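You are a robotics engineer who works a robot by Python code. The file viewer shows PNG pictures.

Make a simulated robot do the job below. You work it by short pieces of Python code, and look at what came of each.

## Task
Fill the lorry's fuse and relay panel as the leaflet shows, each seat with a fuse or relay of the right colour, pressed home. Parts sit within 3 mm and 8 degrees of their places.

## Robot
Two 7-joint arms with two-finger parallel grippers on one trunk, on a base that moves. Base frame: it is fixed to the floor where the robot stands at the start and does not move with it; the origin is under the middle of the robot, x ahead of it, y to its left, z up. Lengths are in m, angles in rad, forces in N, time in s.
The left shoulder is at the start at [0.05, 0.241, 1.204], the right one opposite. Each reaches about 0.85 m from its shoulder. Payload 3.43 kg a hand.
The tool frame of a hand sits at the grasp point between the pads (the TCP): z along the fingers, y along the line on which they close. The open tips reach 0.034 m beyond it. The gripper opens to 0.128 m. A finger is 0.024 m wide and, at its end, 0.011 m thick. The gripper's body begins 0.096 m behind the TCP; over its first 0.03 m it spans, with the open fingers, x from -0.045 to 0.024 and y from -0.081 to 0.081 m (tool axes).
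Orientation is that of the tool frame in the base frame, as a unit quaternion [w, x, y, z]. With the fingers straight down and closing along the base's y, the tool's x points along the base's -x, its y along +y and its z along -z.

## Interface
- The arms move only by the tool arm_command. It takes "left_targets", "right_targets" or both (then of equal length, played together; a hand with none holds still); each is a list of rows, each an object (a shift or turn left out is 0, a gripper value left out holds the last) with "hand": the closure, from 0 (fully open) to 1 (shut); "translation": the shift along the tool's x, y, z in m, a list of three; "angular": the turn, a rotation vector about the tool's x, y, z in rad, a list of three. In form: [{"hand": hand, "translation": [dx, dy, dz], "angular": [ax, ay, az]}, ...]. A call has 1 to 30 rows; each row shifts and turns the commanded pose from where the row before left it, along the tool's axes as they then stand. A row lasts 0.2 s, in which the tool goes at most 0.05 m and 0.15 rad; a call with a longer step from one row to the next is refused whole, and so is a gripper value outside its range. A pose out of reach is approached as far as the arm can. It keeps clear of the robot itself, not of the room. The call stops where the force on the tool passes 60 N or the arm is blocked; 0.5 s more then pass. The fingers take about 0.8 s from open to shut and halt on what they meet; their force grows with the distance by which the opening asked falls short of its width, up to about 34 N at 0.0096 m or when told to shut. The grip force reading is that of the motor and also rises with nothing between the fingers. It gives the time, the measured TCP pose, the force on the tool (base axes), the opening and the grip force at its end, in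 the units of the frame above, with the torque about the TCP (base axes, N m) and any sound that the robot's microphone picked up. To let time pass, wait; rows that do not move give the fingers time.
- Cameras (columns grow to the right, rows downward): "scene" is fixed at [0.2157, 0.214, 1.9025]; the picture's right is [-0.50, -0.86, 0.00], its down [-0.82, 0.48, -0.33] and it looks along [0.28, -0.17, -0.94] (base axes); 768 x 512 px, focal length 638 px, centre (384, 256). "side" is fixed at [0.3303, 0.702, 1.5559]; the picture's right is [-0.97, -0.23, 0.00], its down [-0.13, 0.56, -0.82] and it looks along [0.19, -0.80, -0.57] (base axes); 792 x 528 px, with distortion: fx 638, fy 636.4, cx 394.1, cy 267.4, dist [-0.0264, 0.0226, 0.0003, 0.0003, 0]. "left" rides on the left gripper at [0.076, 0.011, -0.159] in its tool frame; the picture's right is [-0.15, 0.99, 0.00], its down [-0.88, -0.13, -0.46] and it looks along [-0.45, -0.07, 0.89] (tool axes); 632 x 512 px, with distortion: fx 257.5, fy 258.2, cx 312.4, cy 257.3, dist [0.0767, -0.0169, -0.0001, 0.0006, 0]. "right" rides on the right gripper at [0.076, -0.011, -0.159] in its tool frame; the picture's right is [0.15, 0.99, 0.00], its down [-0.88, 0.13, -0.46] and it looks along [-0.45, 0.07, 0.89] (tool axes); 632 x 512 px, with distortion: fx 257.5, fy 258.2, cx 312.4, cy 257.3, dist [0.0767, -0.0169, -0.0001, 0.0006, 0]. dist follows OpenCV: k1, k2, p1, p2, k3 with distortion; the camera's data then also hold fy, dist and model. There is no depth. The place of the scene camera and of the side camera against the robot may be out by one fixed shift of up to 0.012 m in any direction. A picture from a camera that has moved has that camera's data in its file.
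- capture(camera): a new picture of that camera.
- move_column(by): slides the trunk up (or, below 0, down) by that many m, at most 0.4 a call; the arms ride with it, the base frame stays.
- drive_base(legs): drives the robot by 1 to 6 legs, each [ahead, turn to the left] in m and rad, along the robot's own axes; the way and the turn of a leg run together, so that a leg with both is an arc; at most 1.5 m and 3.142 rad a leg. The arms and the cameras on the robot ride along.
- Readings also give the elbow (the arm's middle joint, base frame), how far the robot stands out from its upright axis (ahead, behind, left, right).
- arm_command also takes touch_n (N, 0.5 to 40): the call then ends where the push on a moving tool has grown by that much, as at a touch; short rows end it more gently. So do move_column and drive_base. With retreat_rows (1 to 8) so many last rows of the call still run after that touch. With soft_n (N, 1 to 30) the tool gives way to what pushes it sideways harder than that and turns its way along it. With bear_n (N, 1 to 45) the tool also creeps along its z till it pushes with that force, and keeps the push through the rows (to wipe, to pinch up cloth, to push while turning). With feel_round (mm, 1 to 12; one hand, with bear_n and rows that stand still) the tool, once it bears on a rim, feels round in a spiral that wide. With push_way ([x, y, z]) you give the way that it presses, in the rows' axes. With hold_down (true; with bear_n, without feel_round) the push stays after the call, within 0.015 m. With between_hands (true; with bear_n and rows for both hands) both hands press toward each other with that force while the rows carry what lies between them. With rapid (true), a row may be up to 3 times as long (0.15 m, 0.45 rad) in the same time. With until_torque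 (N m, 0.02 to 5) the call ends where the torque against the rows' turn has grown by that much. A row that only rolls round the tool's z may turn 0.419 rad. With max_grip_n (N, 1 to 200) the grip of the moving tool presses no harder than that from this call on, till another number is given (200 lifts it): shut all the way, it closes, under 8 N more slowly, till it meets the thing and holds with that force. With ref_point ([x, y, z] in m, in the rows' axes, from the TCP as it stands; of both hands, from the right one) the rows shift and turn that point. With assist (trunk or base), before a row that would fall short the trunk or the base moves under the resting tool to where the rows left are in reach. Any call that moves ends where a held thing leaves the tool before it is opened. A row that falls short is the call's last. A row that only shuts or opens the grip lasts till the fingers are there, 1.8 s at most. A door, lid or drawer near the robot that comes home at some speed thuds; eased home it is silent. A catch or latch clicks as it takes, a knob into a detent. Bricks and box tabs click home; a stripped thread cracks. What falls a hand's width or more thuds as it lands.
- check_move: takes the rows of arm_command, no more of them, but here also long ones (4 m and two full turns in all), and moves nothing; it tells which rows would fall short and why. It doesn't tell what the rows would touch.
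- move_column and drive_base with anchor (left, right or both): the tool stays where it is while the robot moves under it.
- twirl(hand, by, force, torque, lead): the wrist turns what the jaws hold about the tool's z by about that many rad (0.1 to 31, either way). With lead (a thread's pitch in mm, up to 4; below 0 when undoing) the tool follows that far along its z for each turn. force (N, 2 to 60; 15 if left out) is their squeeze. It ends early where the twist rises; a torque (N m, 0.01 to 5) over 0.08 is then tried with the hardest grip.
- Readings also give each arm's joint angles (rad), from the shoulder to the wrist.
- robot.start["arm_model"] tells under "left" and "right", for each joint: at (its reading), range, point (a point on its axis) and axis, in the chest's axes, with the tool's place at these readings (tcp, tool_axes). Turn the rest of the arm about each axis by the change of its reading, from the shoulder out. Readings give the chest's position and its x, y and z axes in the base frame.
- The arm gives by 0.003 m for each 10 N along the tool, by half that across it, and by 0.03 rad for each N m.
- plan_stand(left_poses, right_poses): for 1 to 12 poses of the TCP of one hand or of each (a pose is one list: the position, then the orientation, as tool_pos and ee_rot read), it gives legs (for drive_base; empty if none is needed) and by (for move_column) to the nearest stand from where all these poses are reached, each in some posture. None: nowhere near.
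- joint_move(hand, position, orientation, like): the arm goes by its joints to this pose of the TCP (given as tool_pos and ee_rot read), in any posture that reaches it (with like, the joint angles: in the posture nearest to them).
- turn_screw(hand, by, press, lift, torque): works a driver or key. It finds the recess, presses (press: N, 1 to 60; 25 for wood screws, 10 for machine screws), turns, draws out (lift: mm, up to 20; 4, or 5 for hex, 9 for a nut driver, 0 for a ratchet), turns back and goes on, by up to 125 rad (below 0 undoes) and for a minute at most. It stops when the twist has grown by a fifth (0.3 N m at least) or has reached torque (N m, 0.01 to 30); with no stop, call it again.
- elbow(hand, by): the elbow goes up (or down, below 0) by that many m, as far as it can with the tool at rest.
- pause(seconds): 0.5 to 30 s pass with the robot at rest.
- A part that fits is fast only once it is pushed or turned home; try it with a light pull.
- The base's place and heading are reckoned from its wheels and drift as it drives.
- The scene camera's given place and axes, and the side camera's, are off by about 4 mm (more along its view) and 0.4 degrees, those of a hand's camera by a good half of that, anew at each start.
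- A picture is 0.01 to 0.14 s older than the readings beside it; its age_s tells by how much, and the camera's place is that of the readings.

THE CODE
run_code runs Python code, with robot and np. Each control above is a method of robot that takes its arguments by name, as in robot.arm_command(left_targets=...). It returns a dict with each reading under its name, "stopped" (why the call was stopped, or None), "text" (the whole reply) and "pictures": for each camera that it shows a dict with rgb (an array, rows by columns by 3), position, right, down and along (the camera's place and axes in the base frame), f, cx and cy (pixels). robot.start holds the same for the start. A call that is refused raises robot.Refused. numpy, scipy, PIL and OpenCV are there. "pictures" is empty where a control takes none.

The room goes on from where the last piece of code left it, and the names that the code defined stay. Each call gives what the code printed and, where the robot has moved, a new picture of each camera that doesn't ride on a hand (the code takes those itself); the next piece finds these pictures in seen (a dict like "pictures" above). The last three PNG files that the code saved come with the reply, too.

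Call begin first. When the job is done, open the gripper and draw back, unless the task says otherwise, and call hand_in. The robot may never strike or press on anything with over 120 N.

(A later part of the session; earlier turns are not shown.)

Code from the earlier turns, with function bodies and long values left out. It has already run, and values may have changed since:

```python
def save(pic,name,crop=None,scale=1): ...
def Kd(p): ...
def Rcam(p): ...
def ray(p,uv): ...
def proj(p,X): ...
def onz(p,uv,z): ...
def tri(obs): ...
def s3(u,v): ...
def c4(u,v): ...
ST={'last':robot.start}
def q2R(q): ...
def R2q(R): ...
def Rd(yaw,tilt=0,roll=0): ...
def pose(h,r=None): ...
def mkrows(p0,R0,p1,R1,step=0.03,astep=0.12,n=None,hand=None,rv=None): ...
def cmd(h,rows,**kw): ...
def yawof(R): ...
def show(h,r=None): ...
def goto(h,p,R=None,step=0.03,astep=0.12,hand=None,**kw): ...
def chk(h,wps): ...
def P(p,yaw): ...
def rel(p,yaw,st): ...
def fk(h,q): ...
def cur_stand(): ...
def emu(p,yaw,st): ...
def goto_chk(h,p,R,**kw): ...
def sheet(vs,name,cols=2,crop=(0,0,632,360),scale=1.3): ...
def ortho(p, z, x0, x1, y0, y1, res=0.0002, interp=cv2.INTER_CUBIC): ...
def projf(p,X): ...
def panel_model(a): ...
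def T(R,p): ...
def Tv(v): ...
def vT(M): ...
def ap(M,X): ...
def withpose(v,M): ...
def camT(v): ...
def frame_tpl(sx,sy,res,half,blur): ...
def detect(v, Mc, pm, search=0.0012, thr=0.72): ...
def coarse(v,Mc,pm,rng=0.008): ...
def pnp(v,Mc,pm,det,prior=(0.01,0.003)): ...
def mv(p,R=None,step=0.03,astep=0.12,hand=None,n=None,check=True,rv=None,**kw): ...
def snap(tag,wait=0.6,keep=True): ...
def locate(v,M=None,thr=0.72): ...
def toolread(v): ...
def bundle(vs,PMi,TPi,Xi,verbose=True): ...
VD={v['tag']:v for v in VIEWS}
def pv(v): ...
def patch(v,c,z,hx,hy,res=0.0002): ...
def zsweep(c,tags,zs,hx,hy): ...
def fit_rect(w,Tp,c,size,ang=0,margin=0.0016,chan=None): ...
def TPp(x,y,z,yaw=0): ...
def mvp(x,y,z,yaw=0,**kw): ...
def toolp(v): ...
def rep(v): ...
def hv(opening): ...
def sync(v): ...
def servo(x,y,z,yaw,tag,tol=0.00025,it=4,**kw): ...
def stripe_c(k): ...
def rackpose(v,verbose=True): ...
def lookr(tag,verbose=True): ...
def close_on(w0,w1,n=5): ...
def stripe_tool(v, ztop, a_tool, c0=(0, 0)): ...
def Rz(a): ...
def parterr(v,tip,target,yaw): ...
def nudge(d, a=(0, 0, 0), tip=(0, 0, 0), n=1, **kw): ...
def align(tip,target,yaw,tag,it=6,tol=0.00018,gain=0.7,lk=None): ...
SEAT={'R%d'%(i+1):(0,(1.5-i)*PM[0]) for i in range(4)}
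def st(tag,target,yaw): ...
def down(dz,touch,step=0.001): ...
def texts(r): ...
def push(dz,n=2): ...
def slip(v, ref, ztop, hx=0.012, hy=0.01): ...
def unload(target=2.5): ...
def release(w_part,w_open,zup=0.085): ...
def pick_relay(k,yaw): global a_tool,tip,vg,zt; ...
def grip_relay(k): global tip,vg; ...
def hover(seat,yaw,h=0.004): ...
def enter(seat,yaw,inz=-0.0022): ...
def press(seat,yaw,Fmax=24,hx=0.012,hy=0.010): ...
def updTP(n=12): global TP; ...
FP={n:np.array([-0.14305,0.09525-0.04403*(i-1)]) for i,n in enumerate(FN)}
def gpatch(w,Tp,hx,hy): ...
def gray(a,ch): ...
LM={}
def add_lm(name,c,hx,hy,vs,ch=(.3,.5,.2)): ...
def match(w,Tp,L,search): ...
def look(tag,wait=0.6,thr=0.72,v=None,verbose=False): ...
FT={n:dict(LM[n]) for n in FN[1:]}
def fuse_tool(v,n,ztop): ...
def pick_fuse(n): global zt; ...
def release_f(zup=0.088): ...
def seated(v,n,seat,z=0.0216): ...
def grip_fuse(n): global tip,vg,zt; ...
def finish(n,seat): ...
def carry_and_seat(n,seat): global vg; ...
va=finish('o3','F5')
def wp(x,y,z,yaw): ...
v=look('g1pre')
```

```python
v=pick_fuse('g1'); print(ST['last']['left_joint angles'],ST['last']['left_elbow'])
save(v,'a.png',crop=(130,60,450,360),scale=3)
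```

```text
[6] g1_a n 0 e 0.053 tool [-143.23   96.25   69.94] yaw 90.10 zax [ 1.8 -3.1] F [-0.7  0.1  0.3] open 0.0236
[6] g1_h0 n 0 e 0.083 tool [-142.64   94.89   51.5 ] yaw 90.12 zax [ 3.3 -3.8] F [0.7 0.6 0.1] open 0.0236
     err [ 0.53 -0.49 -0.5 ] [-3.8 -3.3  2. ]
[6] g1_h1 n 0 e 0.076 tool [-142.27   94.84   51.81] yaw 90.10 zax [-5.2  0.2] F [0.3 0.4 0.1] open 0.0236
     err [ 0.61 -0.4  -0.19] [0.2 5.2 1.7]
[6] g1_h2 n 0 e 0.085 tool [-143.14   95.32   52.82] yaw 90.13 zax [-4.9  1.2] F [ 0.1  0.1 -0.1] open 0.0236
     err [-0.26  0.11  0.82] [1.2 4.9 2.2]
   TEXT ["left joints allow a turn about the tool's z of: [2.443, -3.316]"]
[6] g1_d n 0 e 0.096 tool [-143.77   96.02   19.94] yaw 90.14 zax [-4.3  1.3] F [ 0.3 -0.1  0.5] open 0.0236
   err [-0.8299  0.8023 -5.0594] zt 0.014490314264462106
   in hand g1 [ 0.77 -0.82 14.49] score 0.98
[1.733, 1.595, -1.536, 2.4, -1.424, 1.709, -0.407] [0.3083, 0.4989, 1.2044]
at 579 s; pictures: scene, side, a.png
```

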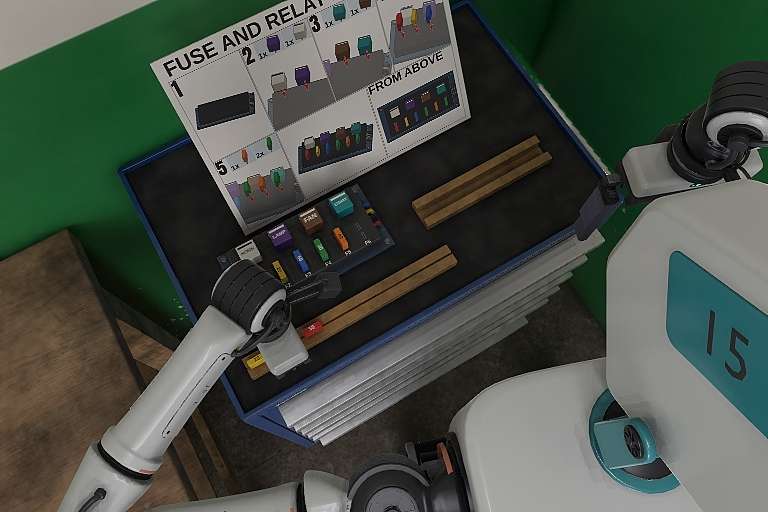

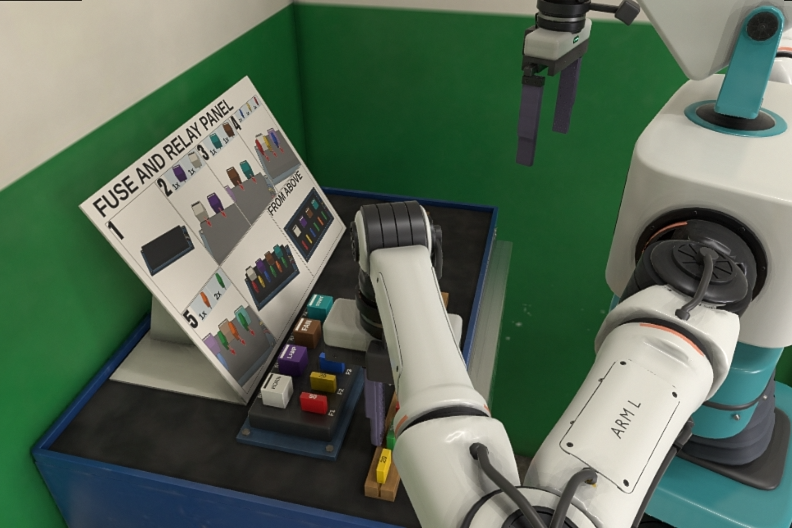

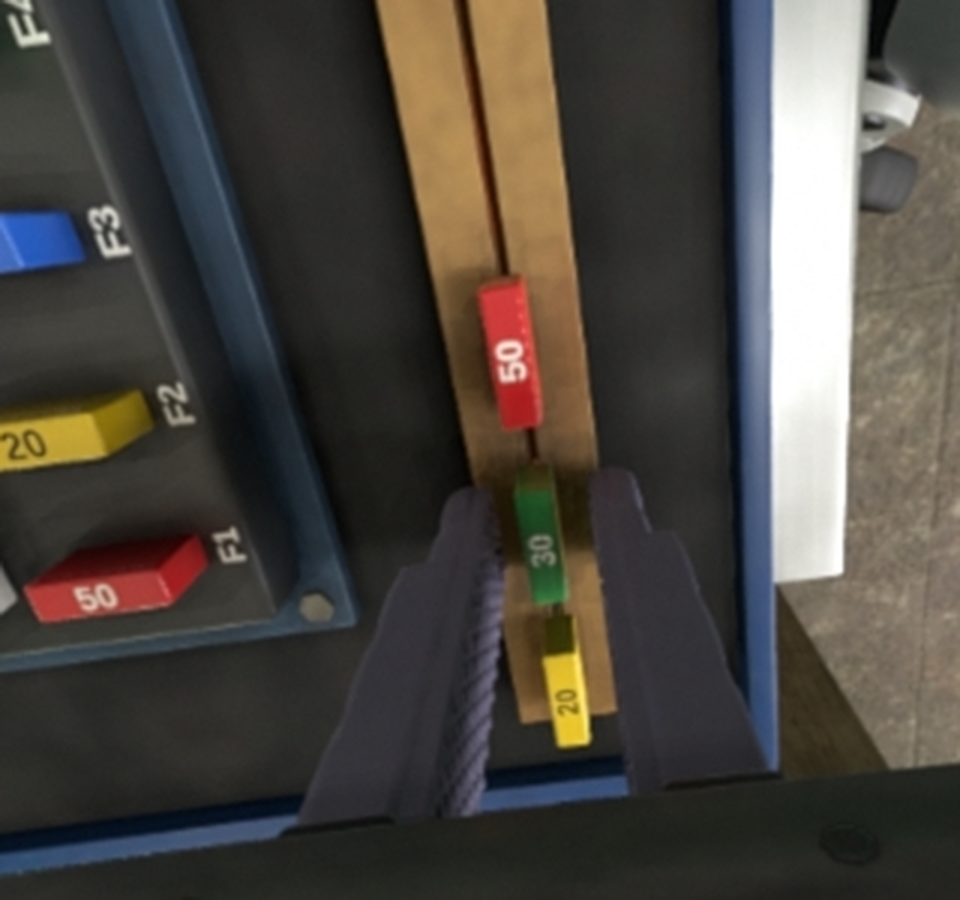

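```python
for n,seat,off in [('r4','F1',(.1,.09)),('y5','F2',(-.25,.24)),('b7','F3',(-.1,.02)),('g6','F4',(.21,0))]:
    L=dict(FT[n]); L['T']=T(Rz(-90),[SEAT[seat][0]+off[0]*1e-3,SEAT[seat][1]+off[1]*1e-3,0.0216]); LM['s'+seat]=L
carry_and_seat('g1','F6')
```

```text
[10] g1_c n 0 e 0.094 tool [-142.35   96.4    21.95] yaw 90.14 zax [-4.7  0.2] F [ 0.9  0.6 -0.1] open 0.0236
   in hand g1 [ 1.14  0.58 16.5 ] score 0.97
   by pose [ 1.155   0.6212 16.5067]
left t 582.5 p [0.4442 0.2329 1.0141] yaw 89.60 z [-0.0042  0.0014 -1.    ] F [0.5, -0.7, -0.1] T [0.0, 0.0, -0.04] open 0.0078 g 34.3
[9] g1_g n 0 e 0.082 tool [-142.3    96.48   21.85] yaw 90.08 zax [-4.9 -0.7] F [ 1.  -0.2  0.5] open 0.0078
   in hand g1 [ 1.05 -0.31 16.5 ] score 0.56
left t 584.9 p [0.4429 0.2324 1.0397] yaw 89.68 z [-0.0028  0.     -1.    ] F [0.2, 0.4, 0.0] T [0.0, -0.01, -0.01] open 0.0078 g 33.9
[10] g1_u n 0 e 0.054 tool [-143.75   94.43   91.24] yaw 90.10 zax [-5.5  0.7] F [ 0.6  0.6 -0.2] open 0.0078
   in hand g1 [ 1.07 -0.46 16.5 ] score 0.47
slip (array([0., 0.]), 0.74)
tip [ 0.0012 -0.0001  0.0508]
[12] F6_a n 1 e 0.072 tool [-46.4  -84.54  91.22] yaw -0.18 zax [ 8.5 -3.1] F [-0.6  1.3 -0.4] open 0.0078
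[11] F6_b n 0 e 0.044 tool [-45.66 -86.19  63.64] yaw -0.15 zax [-0.   0.3] F [ 0.5  0.7 -0.7] open 0.0078
     err [ 0.18 -1.24  8.83] [ 0.3  0.  -2.6]
[11] F6_c0 n 0 e 0.045 tool [-45.56 -84.4   54.45] yaw -0.14 zax [-0.2  0.9] F [ 0.8 -0.9 -1.1] open 0.0078
     err [ 0.27  0.58 -0.35] [ 0.9  0.2 -2.5]
[11] F6_c1 n 0 e 0.048 tool [-45.54 -84.47  54.53] yaw -0.15 zax [-0.1  0.8] F [-0.6  0.1 -0.2] open 0.0078
     err [ 0.29  0.51 -0.27] [ 0.8  0.1 -2.6]
[11] F6_c2 n 0 e 0.045 tool [-46.18 -85.42  54.53] yaw -0.18 zax [0.8 0.8] F [ 0.  -0.9 -0.6] open 0.0078
     err [-0.3  -0.43 -0.27] [ 0.8 -0.7 -3.1]
[11] F6_c3 n 0 e 0.042 tool [-46.11 -85.32  54.56] yaw -0.16 zax [0.7 0.8] F [ 0.2  0.3 -0.5] open 0.0078
     err [-0.23 -0.34 -0.25] [ 0.8 -0.7 -2.7]
[11] F6_p0 n 0 e 0.043 tool [-46.12 -85.33  54.55] yaw -0.16 zax [0.7 0.8] F [-0.1 -0.5  0.3] open 0.0078
     tip [-0.24 -0.35  3.74] [ 0.8 -0.7 -2.7] T [0.0, -0.01, -0.01]
STOPPED stopped in row 9 (left hand): the force on the tool changed by as much as was asked; the commanded pose now lies on the row's line, as far along as the tool got
   TEXT ["left joints allow a turn about the tool's z of: [1.222, -4.712]"]
[11] F6_p1 n 0 e 0.046 tool [-46.1  -84.74  47.81] yaw -0.05 zax [ 1.1 -0.2] F [ 2.3 -0.6  0. ] open 0.0078
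     tip [-0.2   0.18 -3.  ] [-0.2 -1.1 -0.9] T [-0.04, -0.07, 0.02]
entered True
[11] F6_f0 n 0 e 0.042 tool [-46.11 -85.01  47.54] yaw -0.05 zax [1.7 3.6] F [1.5 2.1 4.9] open 0.0078
     tip [-0.18  0.11 -3.27] [ 3.6 -1.7 -0.9] T [0.08, -0.08, -0.01]
[11] F6_f1 n 0 e 0.042 tool [-45.63 -84.92  44.4 ] yaw -0.06 zax [-0.8  2.2] F [1.  0.1 3.6] open 0.0078
     tip [ 0.17  0.13 -6.4 ] [ 2.2  0.8 -1. ] T [0.01, -0.02, 0.0]
[11] F6_f2 n 0 e 0.043 tool [-45.81 -84.79  43.27] yaw -0.00 zax [ 3. -0.] F [ 2.5 -0.1  7.6] open 0.0078
     tip [ 0.18  0.15 -7.53] [-0. -3. -0.] T [-0.02, -0.1, 0.02]
[11] F6_f3 n 0 e 0.040 tool [-45.9  -84.75  42.81] yaw -0.01 zax [ 4.1 -1.1] F [2.3 0.  9.3] open 0.0078
     tip [ 0.15  0.13 -8.  ] [-1.1 -4.1 -0.2] T [-0.02, -0.05, -0.01]
[11] F6_f4 n 0 e 0.039 tool [-45.98 -84.76  41.92] yaw -0.02 zax [ 5.6 -1.4] F [ 1.9 -0.2 12.9] open 0.0078
     tip [ 0.14  0.11 -8.89] [-1.4 -5.6 -0.4] T [0.02, -0.08, 0.03]
   TEXT ['heard: snap']
[11] F6_f5 n 0 e 0.047 tool [-45.85 -84.8   38.15] yaw -0.01 zax [ 4.3 -0.2] F [ 1.8  0.2 10. ] open 0.0078
     tip [  0.2    0.13 -12.66] [-0.2 -4.3 -0.2] T [-0.02, -0.05, 0.02]
[11] F6_f6 n 0 e 0.044 tool [-45.76 -84.99  37.42] yaw 0.02 zax [2.7 3.7] F [ 1.1  2.5 14.6] open 0.0078
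     tip [  0.22   0.13 -13.39] [ 3.7 -2.7  0.3] T [0.08, 0.01, 0.02]
[11] F6_f7 n 0 e 0.046 tool [-45.77 -84.9   37.35] yaw -0.01 zax [3.1 1.6] F [-0.2  1.9 20.2] open 0.0078
     tip [  0.22   0.12 -13.45] [ 1.6 -3.1 -0.1] T [0.13, 0.06, 0.02]
at 610 s; pictures: scene, side, a.png
```

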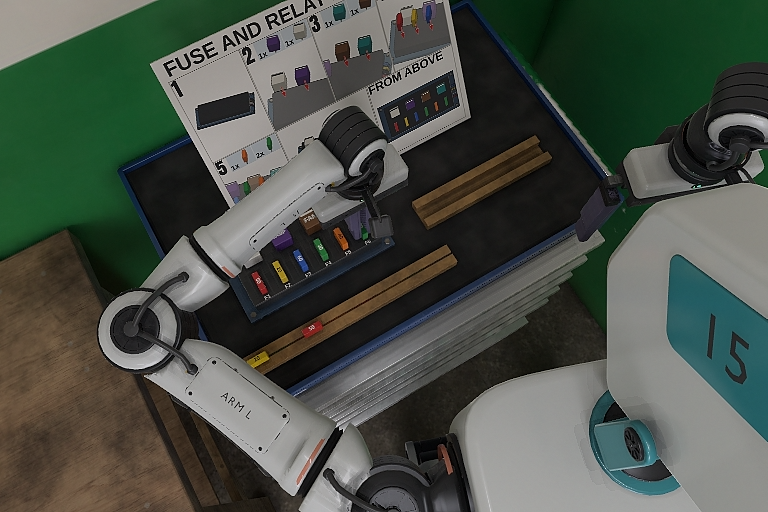

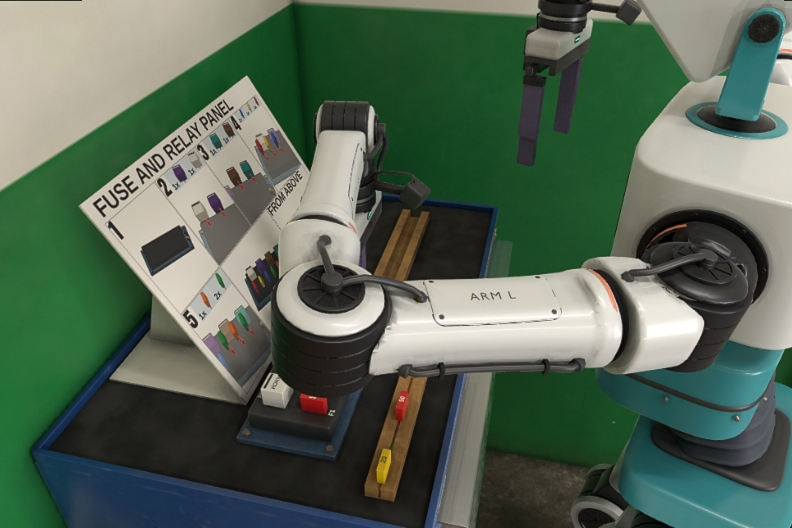

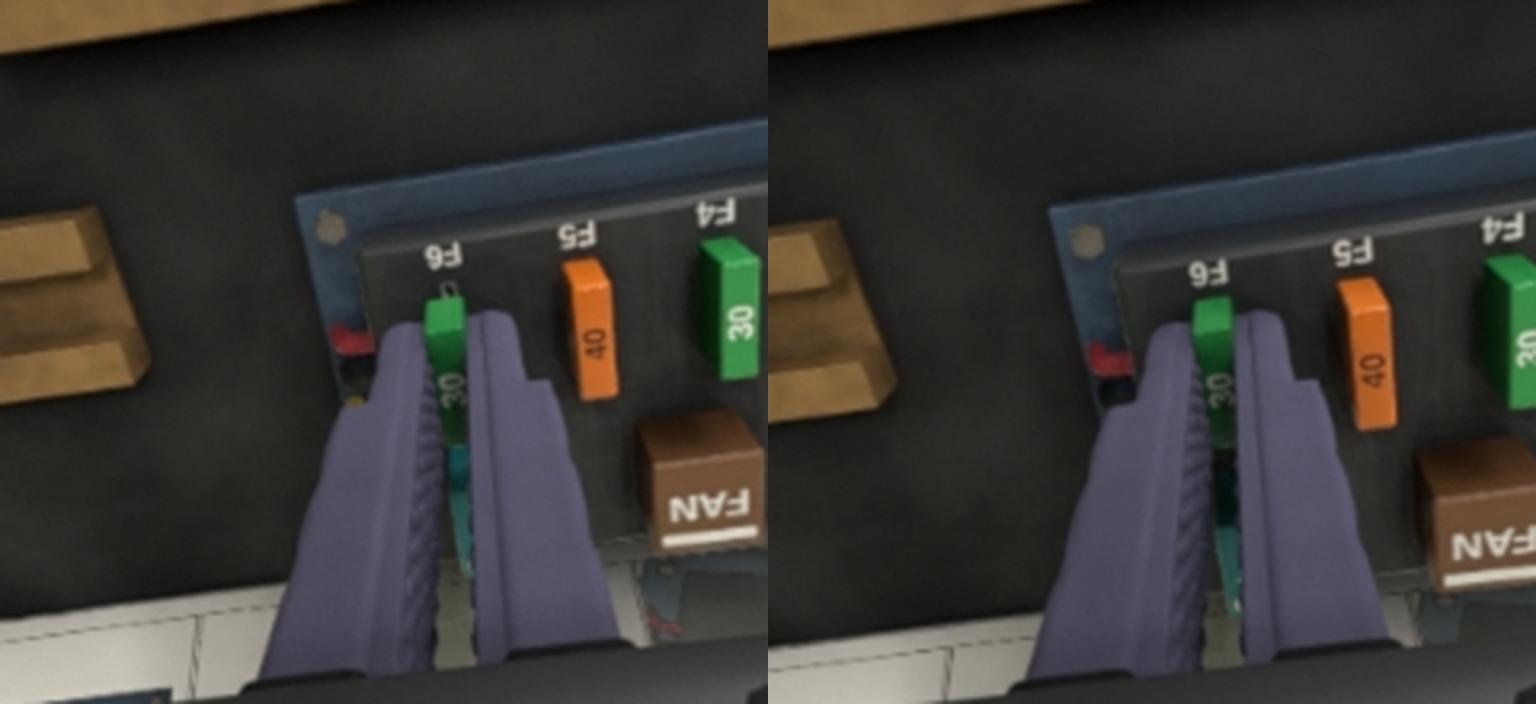

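```python
va=finish('g1','F6')
for k in [k for k in LM if k.startswith('sF')]: LM.pop(k)
FIN=[]
for i,(x,y,z,yaw) in enumerate([(-0.02,-0.012,0.10,0),(-0.07,0.06,0.10,0),(-0.07,-0.07,0.10,0),(-0.035,0.0,0.105,90),(-0.04,0.06,0.105,90)]):
    mvp(x,y,z,yaw,hand=0.0); v=look('fin%d'%i,wait=1.0); FIN.append(v); VD[v['tag']]=v
for n,seat in [('r4','F1'),('y5','F2'),('b7','F3'),('g6','F4'),('o3','F5'),('g1','F6')]:
    obs=[]
    for v in FIN:
        Tf=T(Rz(-90),[*SEAT[seat],0.0216]); o,s=match(pv(v),Tf,FT[n],0.003)
        if s>0.85: obs.append((pv(v),projf(pv(v),ap(Tf,o))))
    X,e=tri(obs); print(seat,n,len(obs),np.round((X-[*SEAT[seat],0])*1e3,2),np.round(np.abs(e).max(),2))
for i in range(4):
    seat='R%d'%(i+1); obs=[];an_=[]
    for v in FIN:
        c,an,sz,e=fit_rect(pv(v),T(np.eye(3),[0,0,0.026]),(0.0095,SEAT[seat][1]),(0.003,0.024),0,margin=0.001)
        if e<0.12 and abs(sz[1]-0.0242)<0.0009: obs.append((pv(v),projf(pv(v),[c[0],c[1],0.026]))); an_.append(np.degrees(an))
    if len(obs)>1: X,e=tri(obs); print(seat,len(obs),np.round((X-[0.0095,SEAT[seat][1],0])*1e3,2),np.round(np.abs(e).max(),2),'ang',round(np.mean(an_),2))
save(FIN[0]['rgb'][::-1,::-1].copy(),'a.png',crop=(130,150,500,420),scale=3.5)
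save(FIN[3],'b.png',crop=(30,0,480,360),scale=2.6)
```

```text
unloaded [1.6, 1.3, 0.7]
left t 617.7 p [0.5375 0.0503 1.0302] yaw -0.57 z [ 0.002  0.006 -1.   ] F [0.2, 0.1, -0.2] T [0.0, -0.01, 0.01] open 0.0176 g 0.1
[11] rel n 0 e 0.039 tool [-46.03 -85.34  37.47] yaw -0.08 zax [0.6 6.3] F [ 0.1  0.7 -0.4] open 0.0176
left t 619.6 p [0.5381 0.0496 1.0578] yaw -0.57 z [ 0.002  0.006 -1.   ] F [-0.2, -0.2, -0.3] T [0.03, 0.0, 0.0] open 0.0176 g 0.0
[11] afterF6 n 0 e 0.049 tool [-46.53 -86.15  87.88] yaw -0.08 zax [0.6 6.1] F [-0.6  0.2 -0.9] open 0.0237
seated F6 (array([-0.1 , -0.06,  0.  ]), 0.97) (array([-0.15, -0.1 ,  0.  ]), 0.97)
[7] fin0 n 0 e 0.049 tool [-19.24 -11.91  99.51] yaw 0.26 zax [-5.5 -4.9] F [0.6 0.6 0.3] open 0.1281
[7] fin1 n 0 e 0.052 tool [-68.01  60.43 100.78] yaw 0.27 zax [-3.6 -5.4] F [-0.6  0.1 -0.6] open 0.1281
[7] fin2 n 0 e 0.049 tool [-68.24 -68.87 100.37] yaw 0.28 zax [-4.1 -4.7] F [ 0.   0.2 -0.1] open 0.1281
[6] fin3 n 0 e 0.037 tool [-35.36   0.69 104.71] yaw 90.02 zax [-1.9 -1.9] F [ 0.5  0.1 -0.7] open 0.1281
[6] fin4 n 0 e 0.075 tool [-40.76  60.16 104.38] yaw 89.92 zax [-2.8 -2.3] F [ 0.1  0.1 -0.4] open 0.1281
F1 r4 5 [ 0.19  0.03 21.73] 0.17
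F2 y5 3 [-0.13  0.17 21.44] 0.04
F3 b7 4 [-0.03  0.02 21.55] 0.04
F4 g6 5 [ 0.26 -0.04 21.65] 0.1
F5 o3 4 [ 0.3   0.08 21.33] 0.11
F6 g1 4 [-0.08 -0.1  21.52] 0.1
R1 3 [ 0.06 -0.15 26.27] 0.16 ang -0.41
R2 5 [ 0.27 -0.13 25.66] 0.49 ang -0.31
R3 5 [ 0.08 -0.08 25.86] 0.26 ang -0.01
R4 4 [ 0.18  0.12 25.35] 0.44 ang -0.01
at 635 s; pictures: scene, side, a.png, b.png
```

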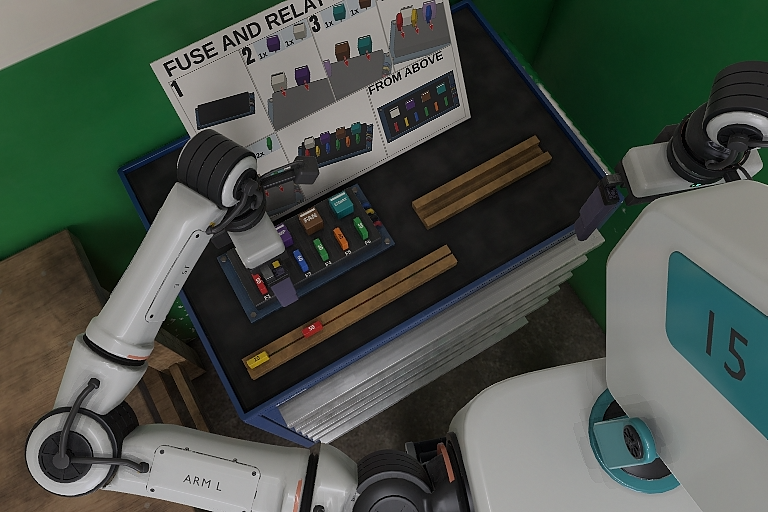

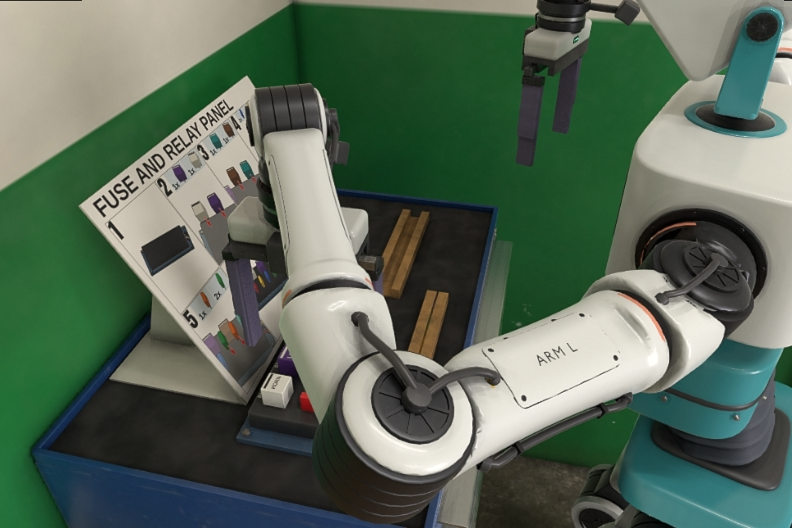

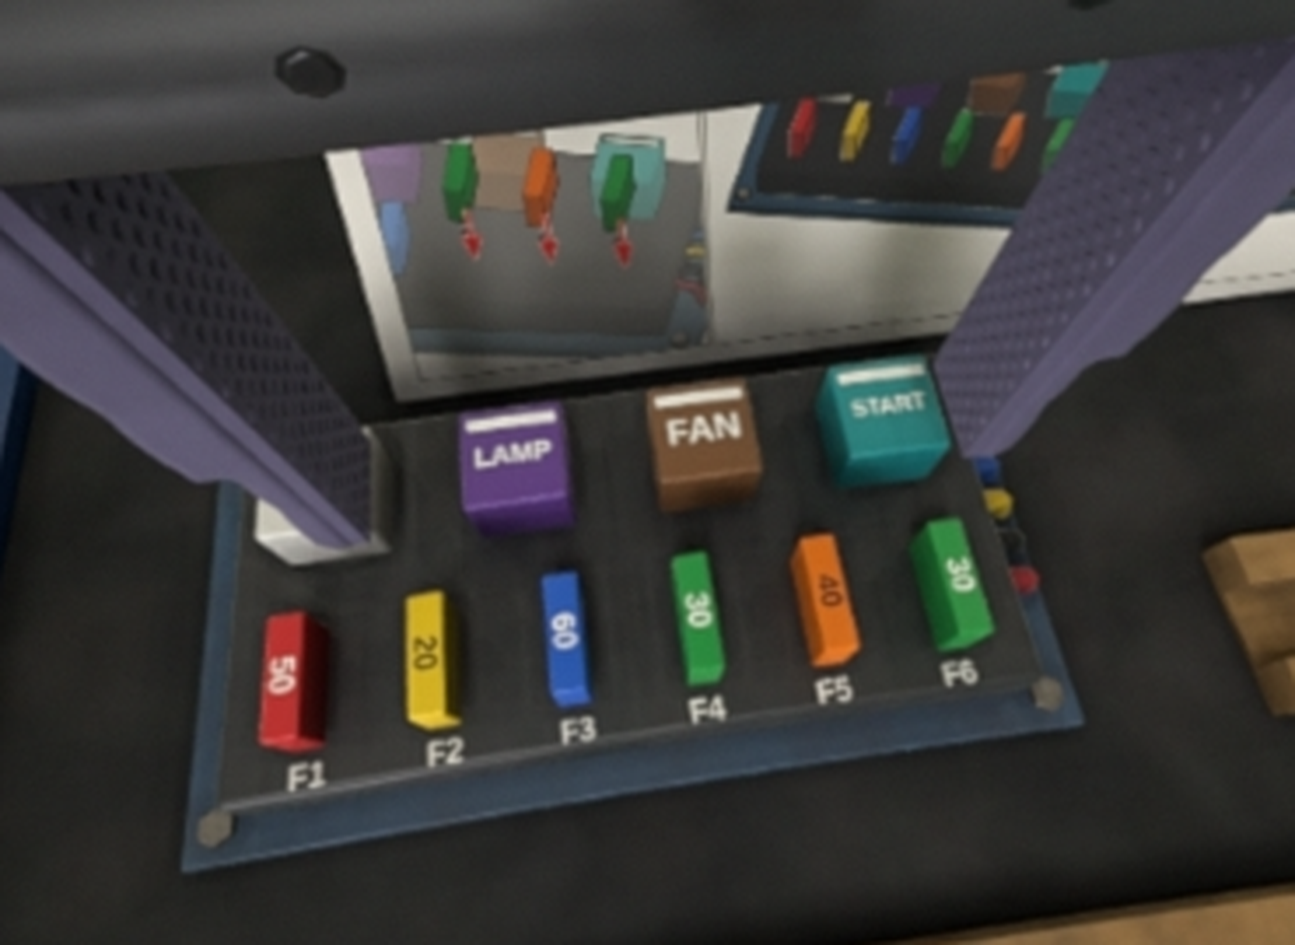

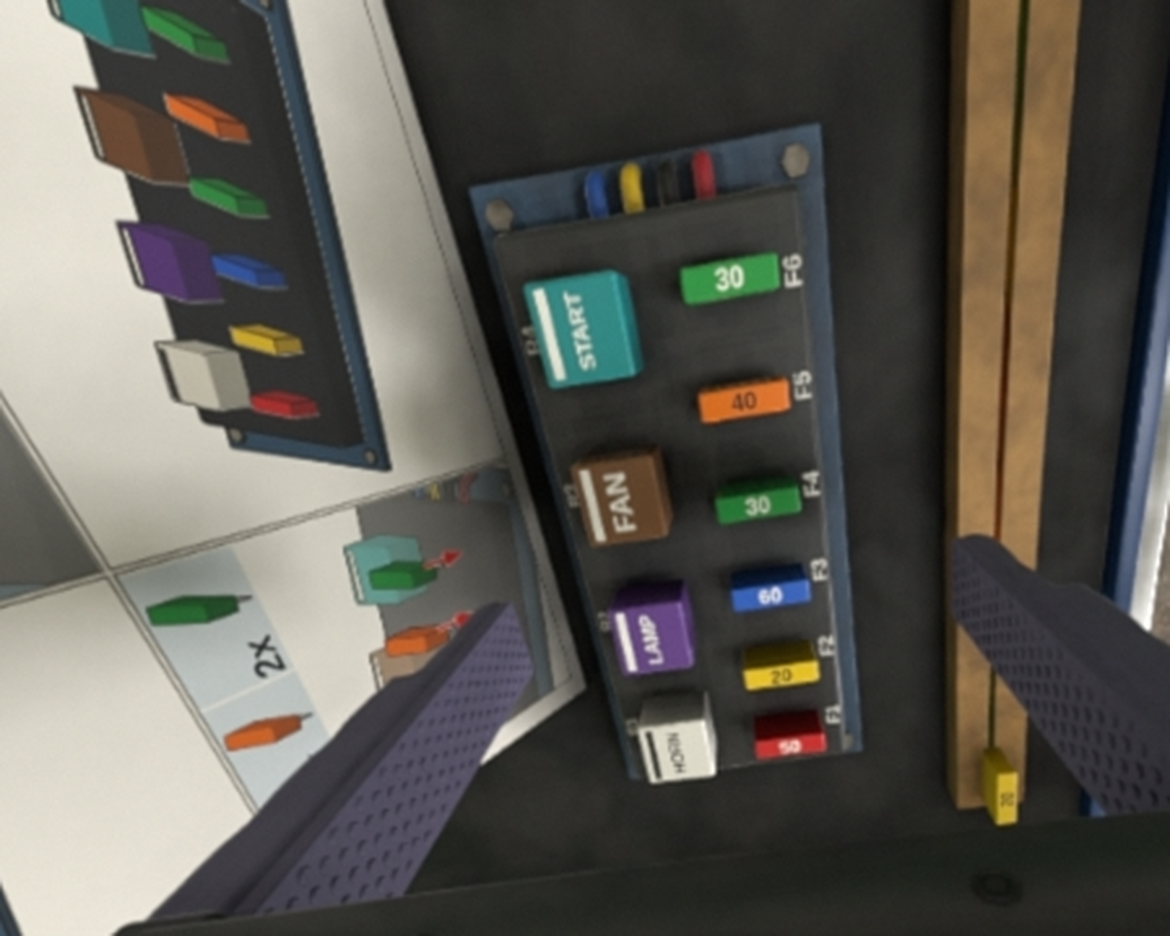

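```python
mv([0.50,0.05,1.16],Rd(20),hand=0.0); mv([0.38,0.0,1.24],Rd(-15)); r=robot.pause(seconds=2); ST['last']=r; show('left'); show('right'); print(r['text'][-300:])
s=robot.capture(camera='side')['pictures']['side']; save(s,'a.png',crop=(220,180,480,520),scale=3.5)
```

```text
left t 641.2 p [0.3819 0.0004 1.2399] yaw -14.70 z [-0.004   0.0005 -1.    ] F [-0.5, 0.2, 0.2] T [-0.03, -0.01, 0.01] open 0.1281 g 0.0
right t 641.2 p [ 0.3156 -0.2252  1.1794] yaw -20.28 z [ 0.  0. -1.] F [-0.2, 0.4, -0.6] T [-0.01, -0.01, -0.02] open 0.1282 g 0.2
ight_elbow: [0.0734, -0.4019, 1.4628]
trunk travel left (down, up): [-0.372, 0.029]
robot x, y, heading: [0.0583, 0.0053, -0.352]
stands out: [0.367, 0.28, 0.452, 0.44]
chest position: [0.0579, 0.0028, 1.2017]
chest axes: [[0.9371, -0.349, 0.0], [0.349, 0.9371, 0.0], [0.0, 0.0, 1.0]]
stops so far: 1
at 641 s; pictures: scene, side, a.png
```

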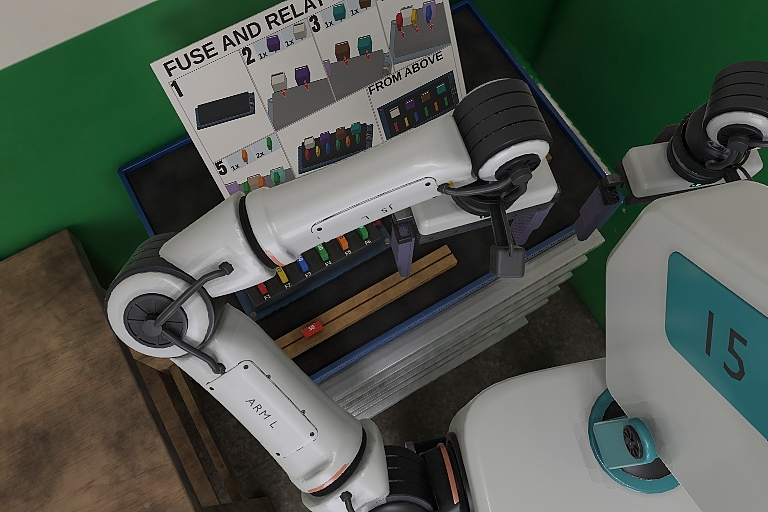

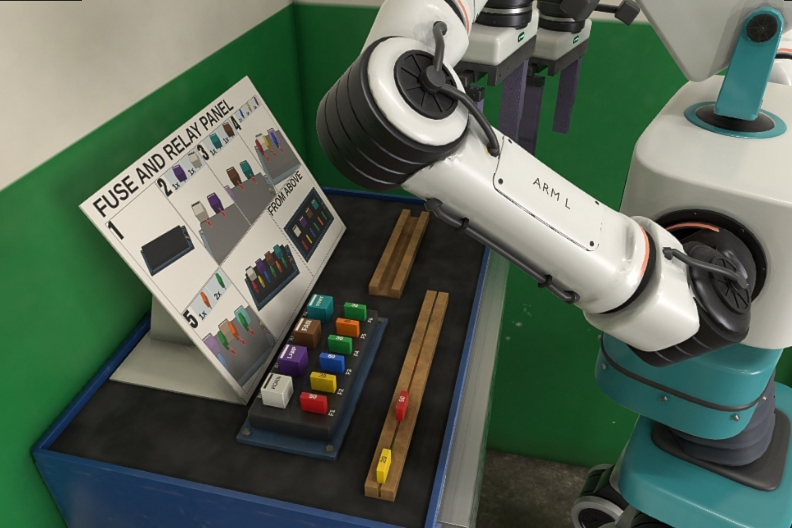

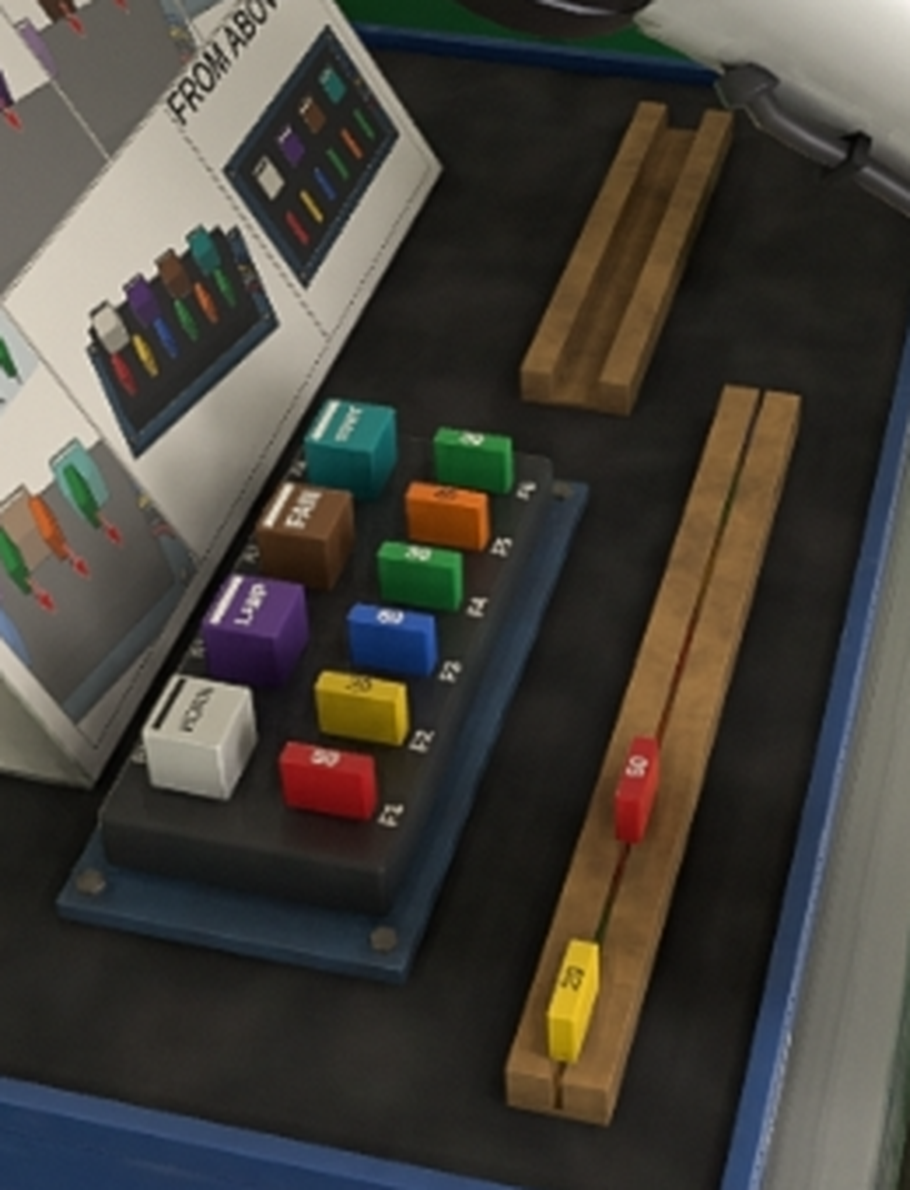

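Request:
hand_in()

```text
Handed in.
```

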